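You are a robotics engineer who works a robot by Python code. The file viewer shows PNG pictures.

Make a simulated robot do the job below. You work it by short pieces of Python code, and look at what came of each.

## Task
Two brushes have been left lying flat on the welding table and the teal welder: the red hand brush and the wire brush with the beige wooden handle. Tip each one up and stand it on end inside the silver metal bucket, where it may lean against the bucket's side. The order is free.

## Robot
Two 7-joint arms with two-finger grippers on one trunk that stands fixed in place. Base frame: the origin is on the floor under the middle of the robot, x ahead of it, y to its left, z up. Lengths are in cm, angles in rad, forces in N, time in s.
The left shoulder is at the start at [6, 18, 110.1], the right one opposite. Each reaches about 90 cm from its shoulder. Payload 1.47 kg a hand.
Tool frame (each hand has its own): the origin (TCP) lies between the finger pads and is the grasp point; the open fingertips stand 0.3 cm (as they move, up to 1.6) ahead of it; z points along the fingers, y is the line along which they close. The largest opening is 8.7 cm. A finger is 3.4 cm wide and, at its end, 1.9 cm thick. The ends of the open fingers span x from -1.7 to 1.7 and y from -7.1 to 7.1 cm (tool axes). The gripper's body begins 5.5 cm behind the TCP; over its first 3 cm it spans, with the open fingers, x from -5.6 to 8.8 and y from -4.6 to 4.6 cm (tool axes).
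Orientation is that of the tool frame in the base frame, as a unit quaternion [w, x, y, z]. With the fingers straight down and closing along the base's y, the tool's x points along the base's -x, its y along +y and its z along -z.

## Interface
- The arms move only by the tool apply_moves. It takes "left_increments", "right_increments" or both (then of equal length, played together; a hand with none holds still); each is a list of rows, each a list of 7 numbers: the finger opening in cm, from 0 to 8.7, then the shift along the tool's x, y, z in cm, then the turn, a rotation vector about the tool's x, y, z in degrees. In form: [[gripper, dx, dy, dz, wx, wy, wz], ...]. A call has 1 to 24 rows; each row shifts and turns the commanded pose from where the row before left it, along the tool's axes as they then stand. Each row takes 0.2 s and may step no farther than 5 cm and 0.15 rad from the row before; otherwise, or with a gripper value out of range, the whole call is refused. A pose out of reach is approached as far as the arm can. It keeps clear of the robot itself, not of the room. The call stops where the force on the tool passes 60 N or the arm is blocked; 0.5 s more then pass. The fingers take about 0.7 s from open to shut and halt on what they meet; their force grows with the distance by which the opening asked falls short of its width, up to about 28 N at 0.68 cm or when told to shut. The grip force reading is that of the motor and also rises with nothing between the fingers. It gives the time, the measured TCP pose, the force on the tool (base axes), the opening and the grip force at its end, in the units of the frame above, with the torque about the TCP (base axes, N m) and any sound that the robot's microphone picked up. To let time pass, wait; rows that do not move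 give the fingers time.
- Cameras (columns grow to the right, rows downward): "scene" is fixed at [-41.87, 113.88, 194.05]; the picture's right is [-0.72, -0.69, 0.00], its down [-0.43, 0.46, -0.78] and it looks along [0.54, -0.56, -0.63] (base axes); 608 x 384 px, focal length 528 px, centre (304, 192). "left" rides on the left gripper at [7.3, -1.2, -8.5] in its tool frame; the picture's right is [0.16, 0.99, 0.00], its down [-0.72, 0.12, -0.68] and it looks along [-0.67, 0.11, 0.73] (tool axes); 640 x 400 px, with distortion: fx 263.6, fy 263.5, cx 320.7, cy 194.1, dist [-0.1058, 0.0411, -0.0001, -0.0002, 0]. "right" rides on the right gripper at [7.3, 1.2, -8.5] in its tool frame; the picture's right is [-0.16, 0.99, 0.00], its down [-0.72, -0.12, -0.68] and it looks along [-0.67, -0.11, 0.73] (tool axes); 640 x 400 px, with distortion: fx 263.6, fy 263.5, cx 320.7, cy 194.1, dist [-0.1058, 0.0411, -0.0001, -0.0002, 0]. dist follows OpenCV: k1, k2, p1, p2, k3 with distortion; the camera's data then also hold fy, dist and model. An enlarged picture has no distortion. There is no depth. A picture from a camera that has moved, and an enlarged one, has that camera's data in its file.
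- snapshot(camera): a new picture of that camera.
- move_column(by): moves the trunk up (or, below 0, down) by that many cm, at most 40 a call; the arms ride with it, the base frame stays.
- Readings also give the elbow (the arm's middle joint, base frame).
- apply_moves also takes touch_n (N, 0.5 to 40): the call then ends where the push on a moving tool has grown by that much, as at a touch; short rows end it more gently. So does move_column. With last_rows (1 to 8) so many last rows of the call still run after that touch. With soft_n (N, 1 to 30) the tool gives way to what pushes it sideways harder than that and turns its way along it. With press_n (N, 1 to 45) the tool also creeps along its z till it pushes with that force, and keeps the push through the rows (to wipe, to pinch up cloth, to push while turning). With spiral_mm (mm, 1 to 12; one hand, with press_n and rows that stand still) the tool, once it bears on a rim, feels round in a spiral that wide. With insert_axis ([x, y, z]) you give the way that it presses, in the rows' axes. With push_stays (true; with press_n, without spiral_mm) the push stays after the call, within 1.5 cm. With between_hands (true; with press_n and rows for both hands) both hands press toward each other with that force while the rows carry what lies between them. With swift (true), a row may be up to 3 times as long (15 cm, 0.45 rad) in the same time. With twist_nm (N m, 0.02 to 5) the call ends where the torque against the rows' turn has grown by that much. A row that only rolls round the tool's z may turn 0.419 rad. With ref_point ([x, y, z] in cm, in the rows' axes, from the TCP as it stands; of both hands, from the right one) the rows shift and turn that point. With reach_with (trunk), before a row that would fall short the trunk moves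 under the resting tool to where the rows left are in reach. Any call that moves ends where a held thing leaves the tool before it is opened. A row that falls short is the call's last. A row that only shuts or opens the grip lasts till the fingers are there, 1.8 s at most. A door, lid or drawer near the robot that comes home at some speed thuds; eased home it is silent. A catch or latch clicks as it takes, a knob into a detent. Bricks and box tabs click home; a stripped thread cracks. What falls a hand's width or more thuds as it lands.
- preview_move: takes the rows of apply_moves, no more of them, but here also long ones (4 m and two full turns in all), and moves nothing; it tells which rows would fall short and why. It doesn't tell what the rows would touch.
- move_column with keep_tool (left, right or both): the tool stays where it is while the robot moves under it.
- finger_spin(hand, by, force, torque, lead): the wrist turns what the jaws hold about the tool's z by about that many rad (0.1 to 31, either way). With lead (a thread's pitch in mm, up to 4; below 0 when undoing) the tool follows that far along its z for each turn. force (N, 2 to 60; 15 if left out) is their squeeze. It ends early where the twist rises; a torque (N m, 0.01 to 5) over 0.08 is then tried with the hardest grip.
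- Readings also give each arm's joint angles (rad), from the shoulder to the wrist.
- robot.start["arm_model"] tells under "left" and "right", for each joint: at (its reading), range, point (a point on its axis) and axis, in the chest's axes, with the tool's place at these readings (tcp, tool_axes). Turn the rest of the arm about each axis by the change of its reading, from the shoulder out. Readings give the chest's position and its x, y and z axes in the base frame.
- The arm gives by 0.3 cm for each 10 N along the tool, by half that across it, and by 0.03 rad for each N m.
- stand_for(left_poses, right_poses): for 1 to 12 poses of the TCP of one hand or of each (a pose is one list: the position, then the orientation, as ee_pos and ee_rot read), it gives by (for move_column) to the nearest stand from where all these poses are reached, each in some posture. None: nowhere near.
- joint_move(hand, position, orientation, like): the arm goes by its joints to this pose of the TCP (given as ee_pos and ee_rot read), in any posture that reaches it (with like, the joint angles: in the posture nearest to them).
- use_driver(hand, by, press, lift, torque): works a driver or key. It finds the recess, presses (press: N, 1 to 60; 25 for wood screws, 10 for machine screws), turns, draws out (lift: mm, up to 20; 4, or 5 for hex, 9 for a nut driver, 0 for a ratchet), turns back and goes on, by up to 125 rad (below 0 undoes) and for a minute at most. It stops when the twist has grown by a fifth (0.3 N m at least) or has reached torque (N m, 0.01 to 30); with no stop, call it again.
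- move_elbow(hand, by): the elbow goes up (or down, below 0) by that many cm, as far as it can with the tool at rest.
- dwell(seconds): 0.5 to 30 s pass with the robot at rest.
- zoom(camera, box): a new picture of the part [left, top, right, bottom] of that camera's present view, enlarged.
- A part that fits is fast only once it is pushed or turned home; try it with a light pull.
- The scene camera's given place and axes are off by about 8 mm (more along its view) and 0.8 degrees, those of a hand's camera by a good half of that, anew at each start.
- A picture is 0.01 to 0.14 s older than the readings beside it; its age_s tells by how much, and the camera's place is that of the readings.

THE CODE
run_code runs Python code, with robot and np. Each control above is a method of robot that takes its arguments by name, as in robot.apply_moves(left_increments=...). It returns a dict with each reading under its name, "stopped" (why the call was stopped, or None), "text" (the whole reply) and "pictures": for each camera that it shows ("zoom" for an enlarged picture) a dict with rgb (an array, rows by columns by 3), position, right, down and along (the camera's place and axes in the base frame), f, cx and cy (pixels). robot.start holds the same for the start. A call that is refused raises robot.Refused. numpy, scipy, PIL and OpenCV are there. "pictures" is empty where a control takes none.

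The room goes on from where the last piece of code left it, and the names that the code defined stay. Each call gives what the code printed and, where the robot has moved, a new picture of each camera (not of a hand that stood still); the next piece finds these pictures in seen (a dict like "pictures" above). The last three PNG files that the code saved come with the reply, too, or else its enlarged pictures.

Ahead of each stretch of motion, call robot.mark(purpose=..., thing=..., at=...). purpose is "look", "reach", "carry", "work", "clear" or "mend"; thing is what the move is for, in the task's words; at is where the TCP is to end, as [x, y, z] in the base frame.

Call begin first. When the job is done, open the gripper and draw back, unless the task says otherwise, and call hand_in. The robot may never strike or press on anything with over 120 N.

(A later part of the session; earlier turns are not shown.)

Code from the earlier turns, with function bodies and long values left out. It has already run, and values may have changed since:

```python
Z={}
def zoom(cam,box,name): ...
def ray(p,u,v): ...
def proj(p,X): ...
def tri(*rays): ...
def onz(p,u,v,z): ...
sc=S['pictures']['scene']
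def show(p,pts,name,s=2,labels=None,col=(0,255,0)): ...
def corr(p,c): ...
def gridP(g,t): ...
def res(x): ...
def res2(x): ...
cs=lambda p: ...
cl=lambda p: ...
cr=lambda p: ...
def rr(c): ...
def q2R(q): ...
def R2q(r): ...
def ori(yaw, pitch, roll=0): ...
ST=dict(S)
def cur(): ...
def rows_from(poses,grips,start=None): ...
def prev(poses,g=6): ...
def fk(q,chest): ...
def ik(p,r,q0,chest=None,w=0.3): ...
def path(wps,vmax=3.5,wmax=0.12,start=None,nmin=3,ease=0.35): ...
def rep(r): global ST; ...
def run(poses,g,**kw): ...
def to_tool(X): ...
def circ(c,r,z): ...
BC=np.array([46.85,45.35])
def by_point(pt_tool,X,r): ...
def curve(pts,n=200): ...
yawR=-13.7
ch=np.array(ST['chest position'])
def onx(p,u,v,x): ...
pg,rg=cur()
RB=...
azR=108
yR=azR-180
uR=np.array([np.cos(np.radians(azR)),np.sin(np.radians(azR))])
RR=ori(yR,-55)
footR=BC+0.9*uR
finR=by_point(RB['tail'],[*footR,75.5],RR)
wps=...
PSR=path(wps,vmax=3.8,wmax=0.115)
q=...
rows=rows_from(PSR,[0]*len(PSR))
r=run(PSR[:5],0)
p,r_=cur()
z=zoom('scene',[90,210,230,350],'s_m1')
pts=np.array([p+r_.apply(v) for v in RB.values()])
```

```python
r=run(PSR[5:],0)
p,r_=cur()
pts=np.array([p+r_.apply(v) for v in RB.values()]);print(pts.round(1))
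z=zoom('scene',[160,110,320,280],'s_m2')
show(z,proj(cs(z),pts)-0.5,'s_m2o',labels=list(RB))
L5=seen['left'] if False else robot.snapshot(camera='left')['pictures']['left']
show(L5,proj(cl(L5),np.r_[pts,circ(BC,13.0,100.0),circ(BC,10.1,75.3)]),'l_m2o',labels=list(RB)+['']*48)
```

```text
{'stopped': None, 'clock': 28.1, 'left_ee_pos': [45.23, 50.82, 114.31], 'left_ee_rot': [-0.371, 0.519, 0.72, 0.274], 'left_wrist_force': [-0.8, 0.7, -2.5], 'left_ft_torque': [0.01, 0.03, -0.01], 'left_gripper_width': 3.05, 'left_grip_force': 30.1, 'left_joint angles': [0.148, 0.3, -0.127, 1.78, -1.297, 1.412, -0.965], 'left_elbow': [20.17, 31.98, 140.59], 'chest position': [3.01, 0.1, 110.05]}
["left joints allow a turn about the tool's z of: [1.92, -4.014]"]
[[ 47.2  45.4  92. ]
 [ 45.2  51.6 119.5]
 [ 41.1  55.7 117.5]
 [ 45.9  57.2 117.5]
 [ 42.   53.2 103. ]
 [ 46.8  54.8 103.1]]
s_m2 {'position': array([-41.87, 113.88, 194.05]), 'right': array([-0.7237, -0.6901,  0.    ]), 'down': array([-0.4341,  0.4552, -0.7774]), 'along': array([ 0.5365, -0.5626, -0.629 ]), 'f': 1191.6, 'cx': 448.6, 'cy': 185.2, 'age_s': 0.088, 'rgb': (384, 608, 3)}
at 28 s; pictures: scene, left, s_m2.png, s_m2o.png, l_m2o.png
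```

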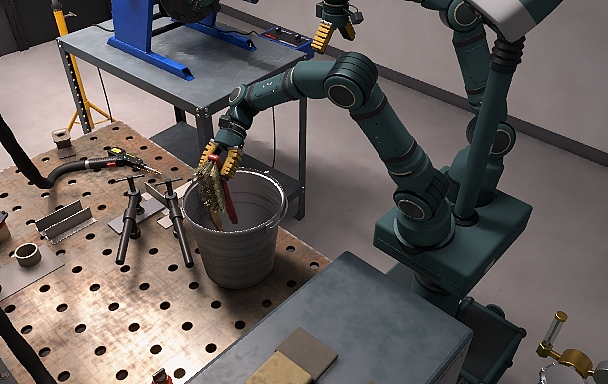

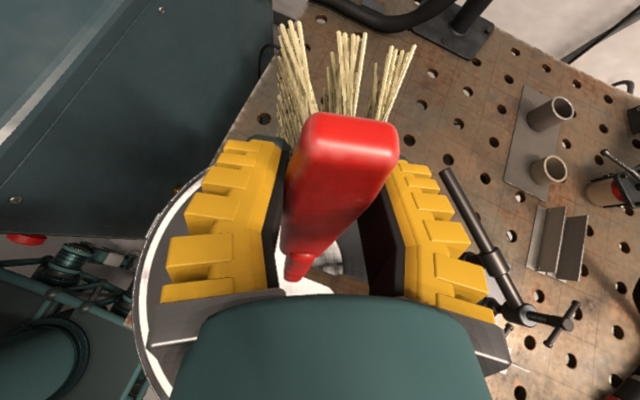

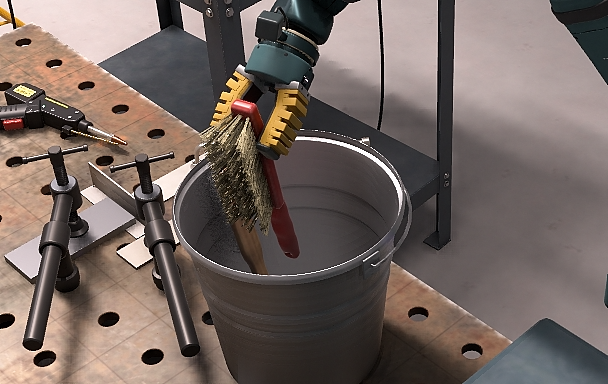

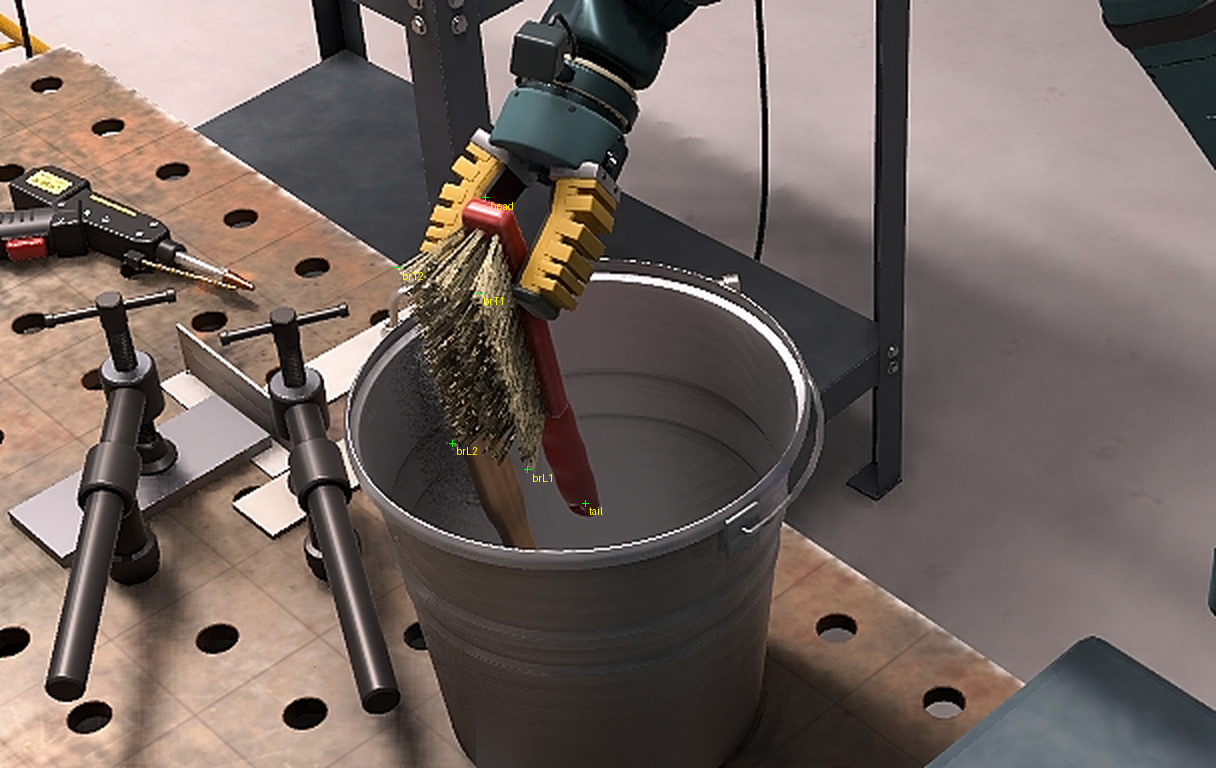

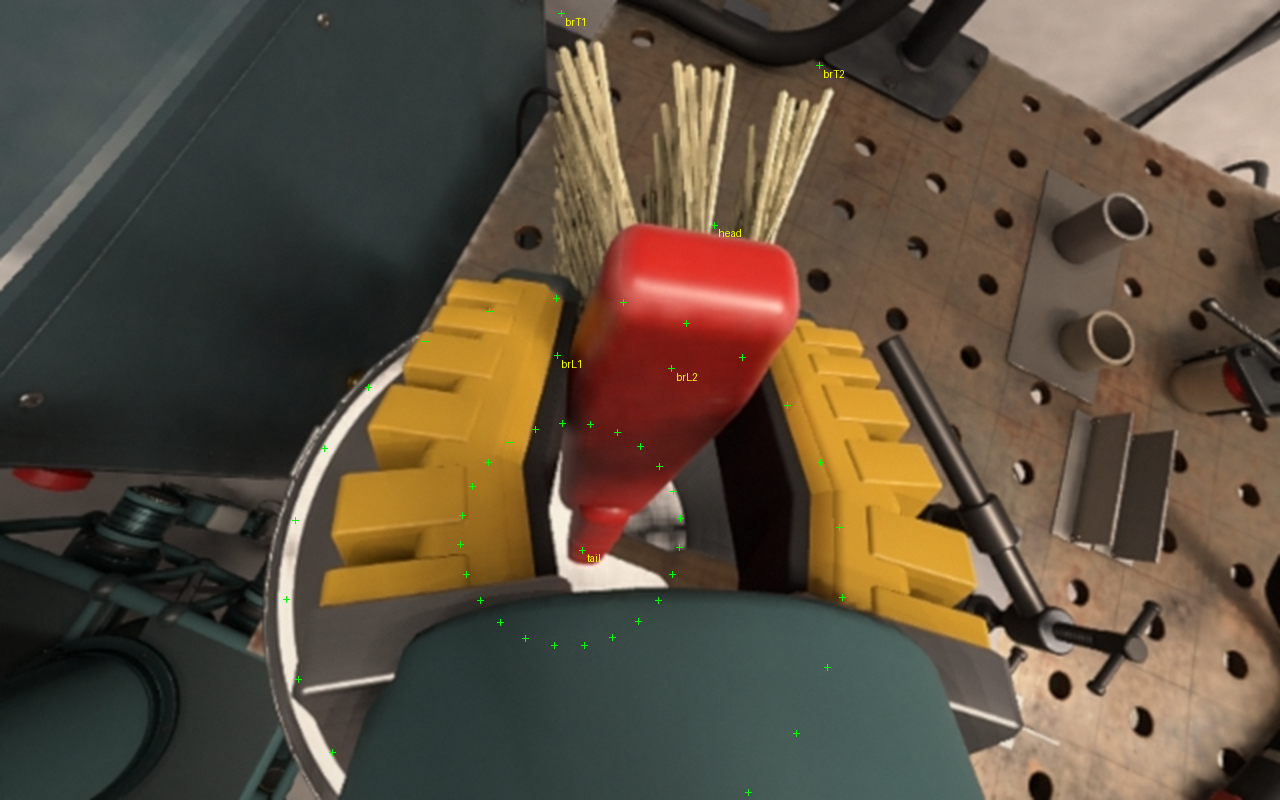

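```python
print('wire foot',onz(cl(L5),304,274,76))
footR=BC+0.85*uR+np.array([-0.2,-0.05])
finR=by_point(RB['tail'],[*footR,75.7],RR)
robot.mark(purpose='carry',thing='red hand brush',at=finR[0].round(1).tolist())
ps=path([by_point(RB['tail'],[*(footR-0.3*uR),78.0],RR)],vmax=3.0)
r=run(ps,0)
if not r['stopped'] and np.linalg.norm(r['left_wrist_force'])<4.5:
    zs=np.arange(77.6,74.2,-0.35)
    ps=[by_point(RB['tail'],[*(footR-max(0,0.3-0.06*(i+1))*uR),z],RR) for i,z in enumerate(zs)]
    r=run(ps,0,touch_n=3.0)
p,r_=cur()
print({k:((p+r_.apply(v)).round(2),np.linalg.norm((p+r_.apply(v))[:2]-BC).round(2)) for k,v in RB.items()})
z=zoom('scene',[175,150,295,260],'s_m3')
```

```text
wire foot [50.43 45.27 76.  ]
{'stopped': None, 'clock': 29.9, 'left_ee_pos': [44.65, 51.03, 100.21], 'left_ee_rot': [-0.375, 0.52, 0.717, 0.272], 'left_wrist_force': [0.9, 0.7, -1.8], 'left_ft_torque': [0.04, 0.02, -0.01], 'left_gripper_width': 3.05, 'left_grip_force': 29.9, 'left_joint angles': [0.248, 0.525, -0.143, 1.887, -1.41, 1.248, -0.661], 'left_elbow': [26.67, 33.42, 135.88], 'chest position': [3.01, 0.1, 110.06]}
["left joints allow a turn about the tool's z of: [2.269, -3.665]"]
{'stopped': "stopped in row 7 (left hand): the force on the tool changed by as much as was asked; the commanded pose now lies on the row's line, as far along as the tool got", 'clock': 31.8, 'left_ee_pos': [44.79, 51.58, 98.64], 'left_ee_rot': [-0.376, 0.52, 0.718, 0.27], 'left_wrist_force': [-0.5, 0.3, -1.4], 'left_ft_torque': [0.03, -0.01, -0.01], 'left_gripper_width': 3.05, 'left_grip_force': 29.4, 'left_joint angles': [0.264, 0.557, -0.154, 1.878, -1.426, 1.223, -0.642], 'left_elbow': [27.44, 34.12, 135.07], 'chest position': [2.98, 0.09, 110.05]}
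["left joints allow a turn about the tool's z of: [2.269, -3.665]", "stopped in row 7 (left hand): the force on the tool changed by as much as was asked; the commanded pose now lies on the row's line, as far along as the tool got"]
{'tail': (array([46.45, 46.16, 76.33]), np.float64(0.91)), 'head': (array([ 44.79,  52.37, 103.81]), np.float64(7.31)), 'brT1': (array([ 40.67,  56.41, 101.85]), np.float64(12.67)), 'brT2': (array([ 45.46,  57.99, 101.81]), np.float64(12.72)), 'brL1': (array([41.44, 53.96, 87.38]), np.float64(10.17)), 'brL2': (array([46.2 , 55.54, 87.43]), np.float64(10.21))}
s_m3 {'position': array([-41.87, 113.88, 194.05]), 'right': array([-0.7237, -0.6901,  0.    ]), 'down': array([-0.4341,  0.4552, -0.7774]), 'along': array([ 0.5365, -0.5626, -0.629 ]), 'f': 1841.5, 'cx': 544.9, 'cy': 146.6, 'age_s': 0.089, 'rgb': (384, 608, 3)}
at 32 s; pictures: scene, left, s_m3.png
```

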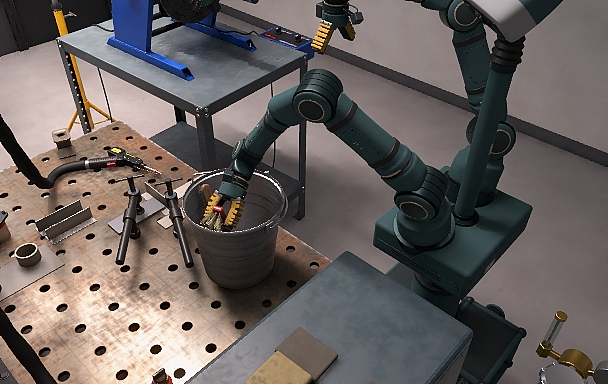

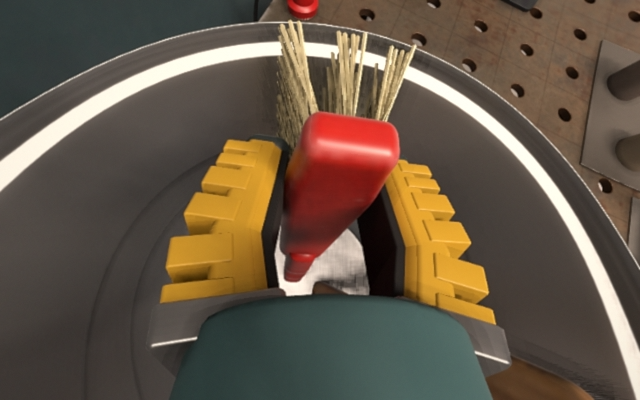

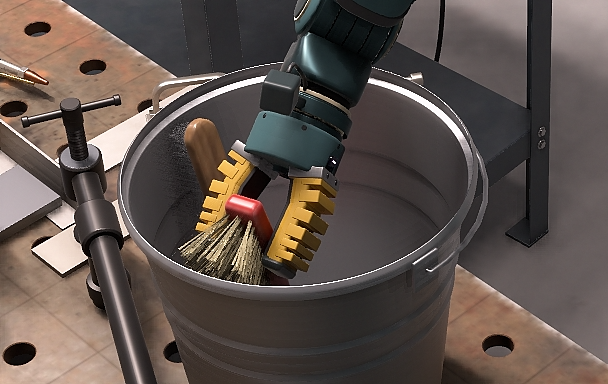

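```python
p5=np.array([45.23,50.82,114.31]);r5=q2R([-0.371,0.519,0.72,0.274])
t5=p5+r5.apply(RB['tail']);ax=r5.apply(RB['tail']-RB['head']);ax/=np.linalg.norm(ax)
for d in [0,0.4,0.8,1.2]: print(d,(proj(cs(Z['s_m2']),t5+d*ax)*2).round(0))
print('tip tri',tri(ray(cs(Z['s_m2']),294.5,257.5),ray(cl(L5),294,279)))
z=zoom('left',[260,230,380,305],'l_m3')
z=zoom('left',[250,0,450,130],'l_m3b')
z=zoom('right',[440,0,640,130],'r_m3')
```

```text
0 [[585. 503.]]
0.4 [[587. 507.]]
0.8 [[588. 511.]]
1.2 [[589. 514.]]
tip tri (array([47.83, 44.85, 90.21]), [0.11, 0.11])
l_m3 {'position': array([ 44.52,  48.5 , 109.51]), 'right': array([0.9108, 0.3928, 0.127 ]), 'down': array([ 0.4116, -0.8877, -0.2066]), 'along': array([ 0.0315,  0.2404, -0.9702]), 'f': 1348.0, 'cx': 323.6, 'cy': -184.3, 'age_s': 0.023, 'rgb': (397, 640, 3)}
l_m3b {'position': array([ 44.52,  48.5 , 109.51]), 'right': array([0.9108, 0.3928, 0.127 ]), 'down': array([ 0.4116, -0.8877, -0.2066]), 'along': array([ 0.0315,  0.2404, -0.9702]), 'f': 735.0, 'cx': 231.8, 'cy': 576.9, 'age_s': 0.023, 'rgb': (397, 640, 3)}
r_m3 {'position': array([ 38.55,   7.63, 141.29]), 'right': array([1.586e-01, 9.873e-01, 1.000e-04]), 'down': array([ 0.7235, -0.1162,  0.6805]), 'along': array([ 0.6718, -0.1079, -0.7328]), 'f': 735.0, 'cx': -324.9, 'cy': 580.4, 'age_s': 0.017, 'rgb': (397, 640, 3)}
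at 32 s; pictures: l_m3.png, l_m3b.png, r_m3.png
```

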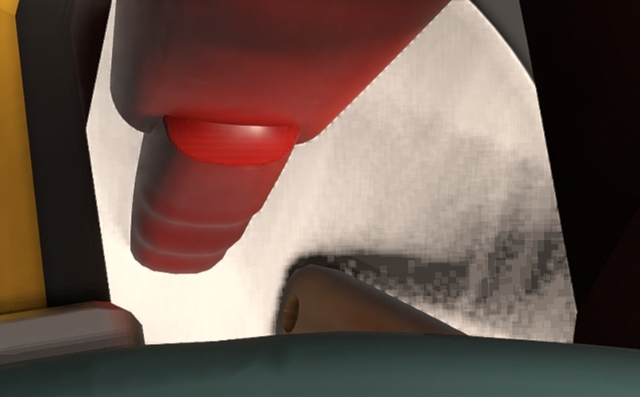

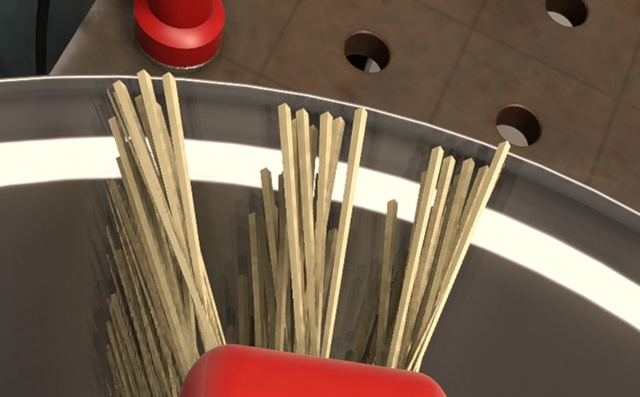

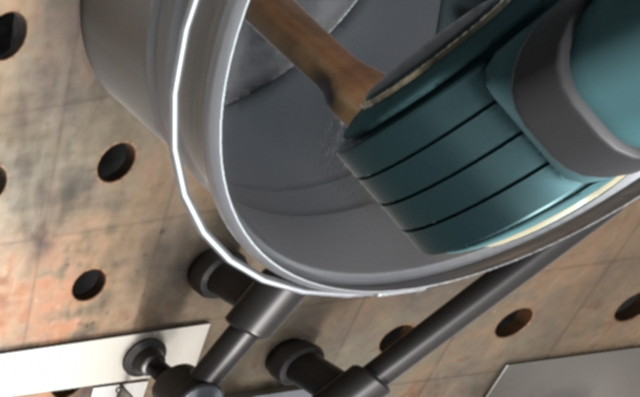

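```python
p,r_=cur()
robot.mark(purpose='clear',thing='red hand brush',at=p.tolist())
r=robot.apply_moves(left_increments=[[3.8,0,0,0,0,0,0],[5.3,0,0,0,0,0,0]]);rep(r)
z=zoom('scene',[175,150,295,260],'s_m4')
```

```text
{'stopped': None, 'clock': 33.0, 'left_ee_pos': [44.74, 51.54, 98.63], 'left_ee_rot': [-0.373, 0.524, 0.715, 0.273], 'left_wrist_force': [0.7, 0.6, -0.1], 'left_ft_torque': [-0.03, 0.01, 0.02], 'left_gripper_width': 5.44, 'left_grip_force': 3.3, 'left_joint angles': [0.262, 0.553, -0.155, 1.885, -1.433, 1.218, -0.639], 'left_elbow': [27.44, 34.07, 135.12], 'chest position': [2.99, 0.09, 110.06]}
["left joints allow a turn about the tool's z of: [2.269, -3.665]"]
s_m4 {'position': array([-41.87, 113.88, 194.05]), 'right': array([-0.7237, -0.6901,  0.    ]), 'down': array([-0.4341,  0.4552, -0.7774]), 'along': array([ 0.5365, -0.5626, -0.629 ]), 'f': 1841.5, 'cx': 544.9, 'cy': 146.6, 'age_s': 0.094, 'rgb': (384, 608, 3)}
at 33 s; pictures: scene, left, s_m4.png
```

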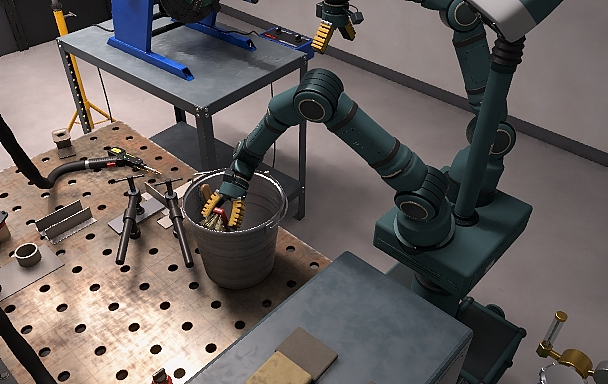

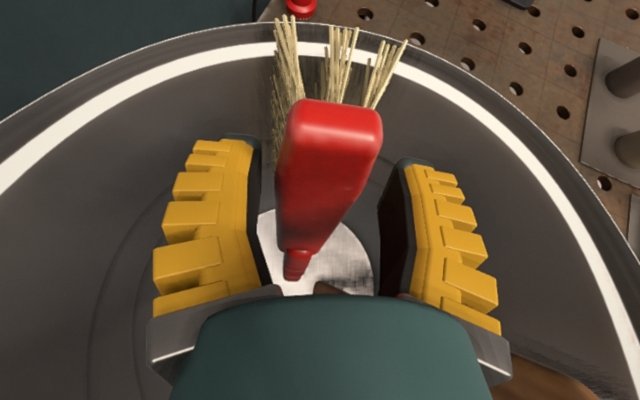

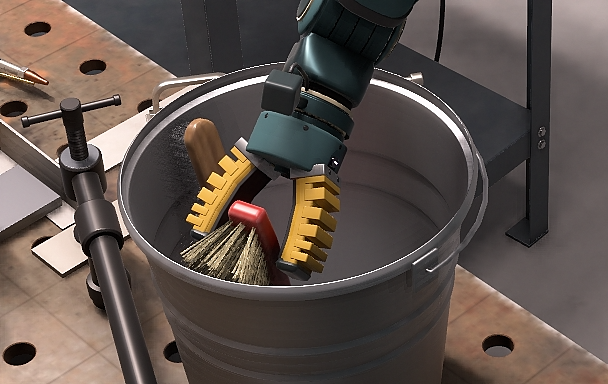

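```python
p,r_=cur()
back=np.r_[-uR,0]
end=p+back*7+[-1,0,21]
robot.mark(purpose='clear',thing='red hand brush',at=end.round(1).tolist())
ps=path([(p+back*3.6+[0,0,4.2],r_),(p+back*6+[-0.3,0,11],r_),(end,r_)],vmax=3.2)
gr=[5.3]*4+list(np.linspace(6.2,8.7,len(ps)-4))
r=run(ps,gr)
z=zoom('scene',[165,150,305,300],'s_end')
LE=robot.snapshot(camera='left')['pictures']['left']
z=zoom('left',[170,0,520,300],'l_end')
z=zoom('right',[440,0,640,130],'r_end')
```

```text
{'stopped': None, 'clock': 35.4, 'left_ee_pos': [45.86, 44.9, 119.64], 'left_ee_rot': [-0.374, 0.525, 0.716, 0.269], 'left_wrist_force': [0.4, -0.2, 0.3], 'left_ft_torque': [-0.02, -0.01, 0.01], 'left_gripper_width': 8.73, 'left_grip_force': 0.1, 'left_joint angles': [0.042, 0.257, -0.061, 1.749, -1.236, 1.592, -1.009], 'left_elbow': [18.79, 30.34, 142.09], 'chest position': [2.98, 0.09, 110.06]}
["left joints allow a turn about the tool's z of: [1.92, -4.014]"]
s_end {'position': array([-41.87, 113.88, 194.05]), 'right': array([-0.7237, -0.6901,  0.    ]), 'down': array([-0.4341,  0.4552, -0.7774]), 'along': array([ 0.5365, -0.5626, -0.629 ]), 'f': 1350.4, 'cx': 480.6, 'cy': 107.5, 'age_s': 0.1, 'rgb': (384, 608, 3)}
l_end {'position': array([ 45.74,  41.9 , 130.46]), 'right': array([0.9145, 0.3857, 0.1221]), 'down': array([ 0.4033, -0.893 , -0.1996]), 'along': array([ 0.0321,  0.2318, -0.9723]), 'f': 325.8, 'cx': 287.2, 'cy': 257.4, 'age_s': 0.033, 'rgb': (397, 640, 3)}
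r_end {'position': array([ 38.56,   7.64, 141.29]), 'right': array([0.1586, 0.9873, 0.    ]), 'down': array([ 0.7236, -0.1162,  0.6805]), 'along': array([ 0.6718, -0.1079, -0.7328]), 'f': 735.0, 'cx': -324.9, 'cy': 580.4, 'age_s': 0.027, 'rgb': (397, 640, 3)}
at 35 s; pictures: scene, left, s_end.png, l_end.png, r_end.png
```

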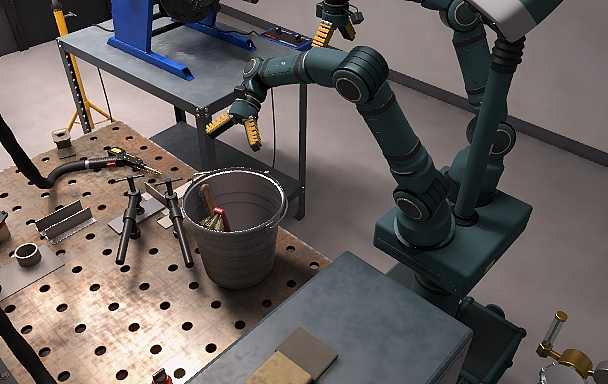

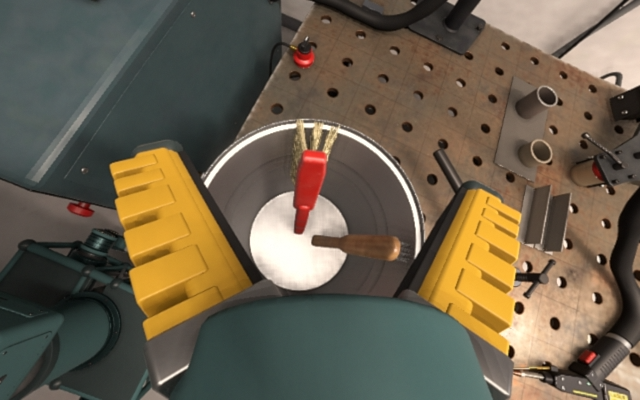

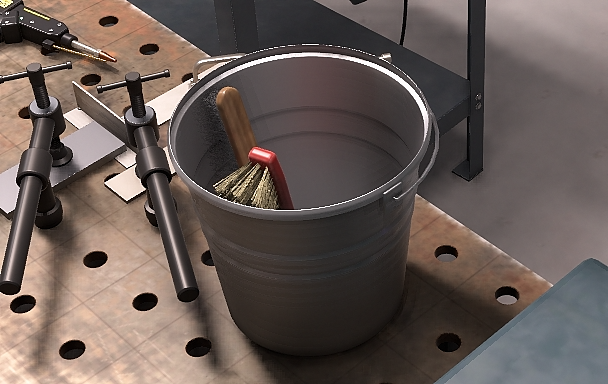

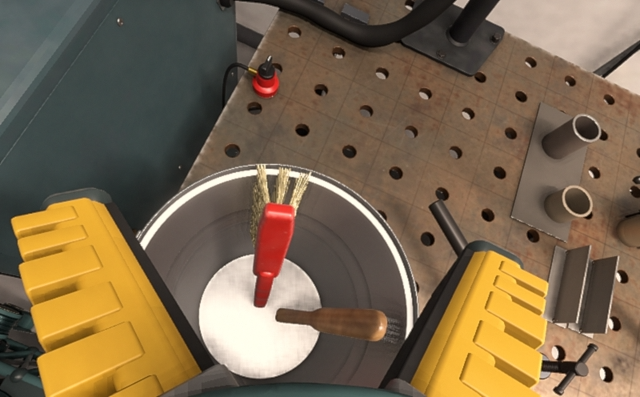

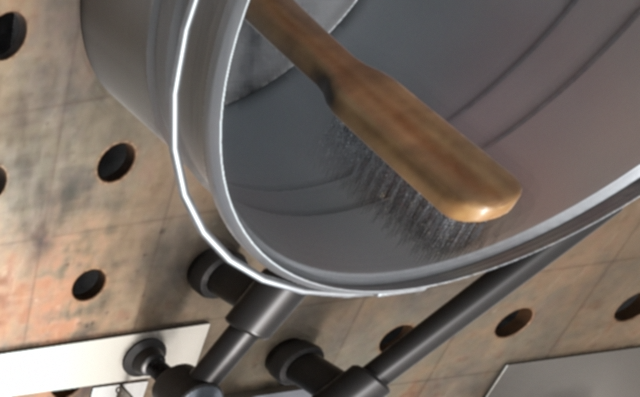

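```python
a=cl(Z['l_end']);b=cs(Z['s_end'])
hr_,e1=tri(ray(a,279,209),ray(b,263,153));hw,e2=tri(ray(a,378,325),ray(b,227,93))
fr=onz(a,260,303,75.8);fw=onz(a,280,315,75.8)
for n,h,f,e in [('red',hr_,fr,e1),('wire',hw,fw,e2)]:
    d=h-f;print(n,h,f,e,'tilt',np.degrees(np.arccos(d[2]/np.linalg.norm(d))).round(1))
r=robot.dwell(seconds=3);rep(r)
z=zoom('left',[170,0,520,300],'l_end2')
z=zoom('scene',[165,150,305,300],'s_end2')
```

```text
red [ 44.28  52.53 102.68] [46.6  46.28 75.8 ] [0.08, 0.08] tilt 13.9
wire [57.41 46.94 99.95] [50.45 45.79 75.8 ] [0.05, 0.05] tilt 16.3
{'stopped': None, 'clock': 38.4, 'left_ee_pos': [45.88, 44.9, 119.62], 'left_ee_rot': [-0.374, 0.525, 0.716, 0.269], 'left_wrist_force': [-0.8, 0.5, -0.7], 'left_ft_torque': [0.0, 0.04, 0.03], 'left_gripper_width': 8.73, 'left_grip_force': 0.1, 'left_joint angles': [0.042, 0.258, -0.061, 1.749, -1.237, 1.592, -1.007], 'left_elbow': [18.89, 30.19, 141.95], 'chest position': [2.99, 0.09, 110.06]}
l_end2 {'position': array([ 45.75,  41.84, 130.44]), 'right': array([0.9138, 0.3873, 0.1225]), 'down': array([ 0.4051, -0.8919, -0.2009]), 'along': array([ 0.0314,  0.2333, -0.9719]), 'f': 325.8, 'cx': 287.2, 'cy': 257.4, 'age_s': 0.044, 'rgb': (397, 640, 3)}
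s_end2 {'position': array([-41.87, 113.88, 194.05]), 'right': array([-0.7237, -0.6901,  0.    ]), 'down': array([-0.4341,  0.4552, -0.7774]), 'along': array([ 0.5365, -0.5626, -0.629 ]), 'f': 1350.4, 'cx': 480.6, 'cy': 107.5, 'age_s': 0.111, 'rgb': (384, 608, 3)}
at 38 s; pictures: scene, l_end2.png, s_end2.png
```

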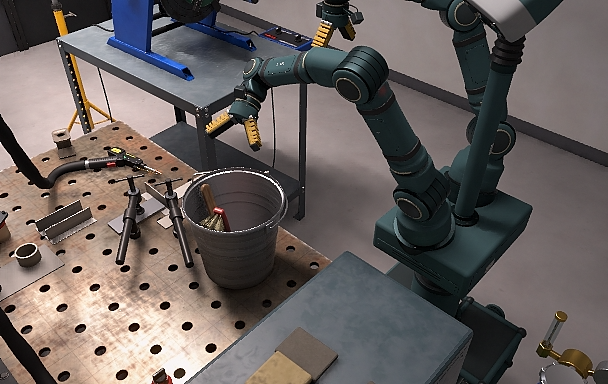

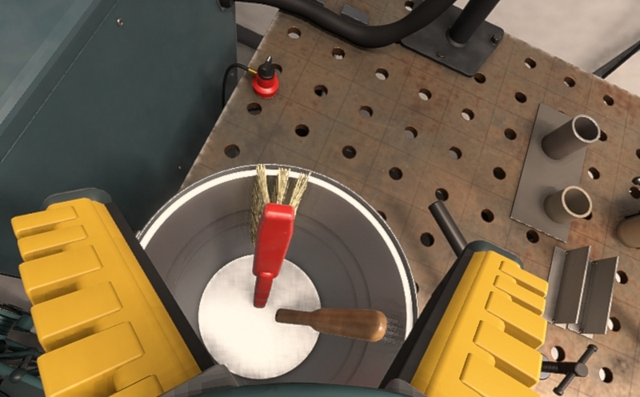

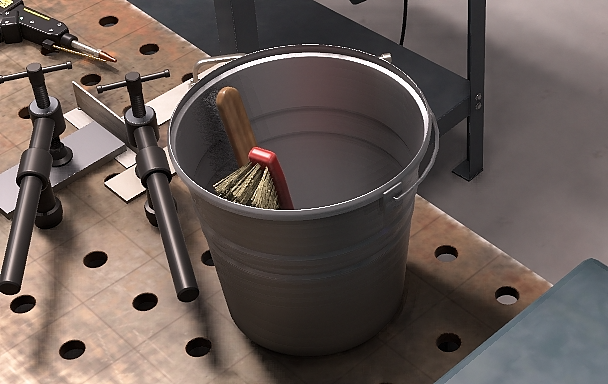

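Request:
hand_in()

```text
Handed in.
```

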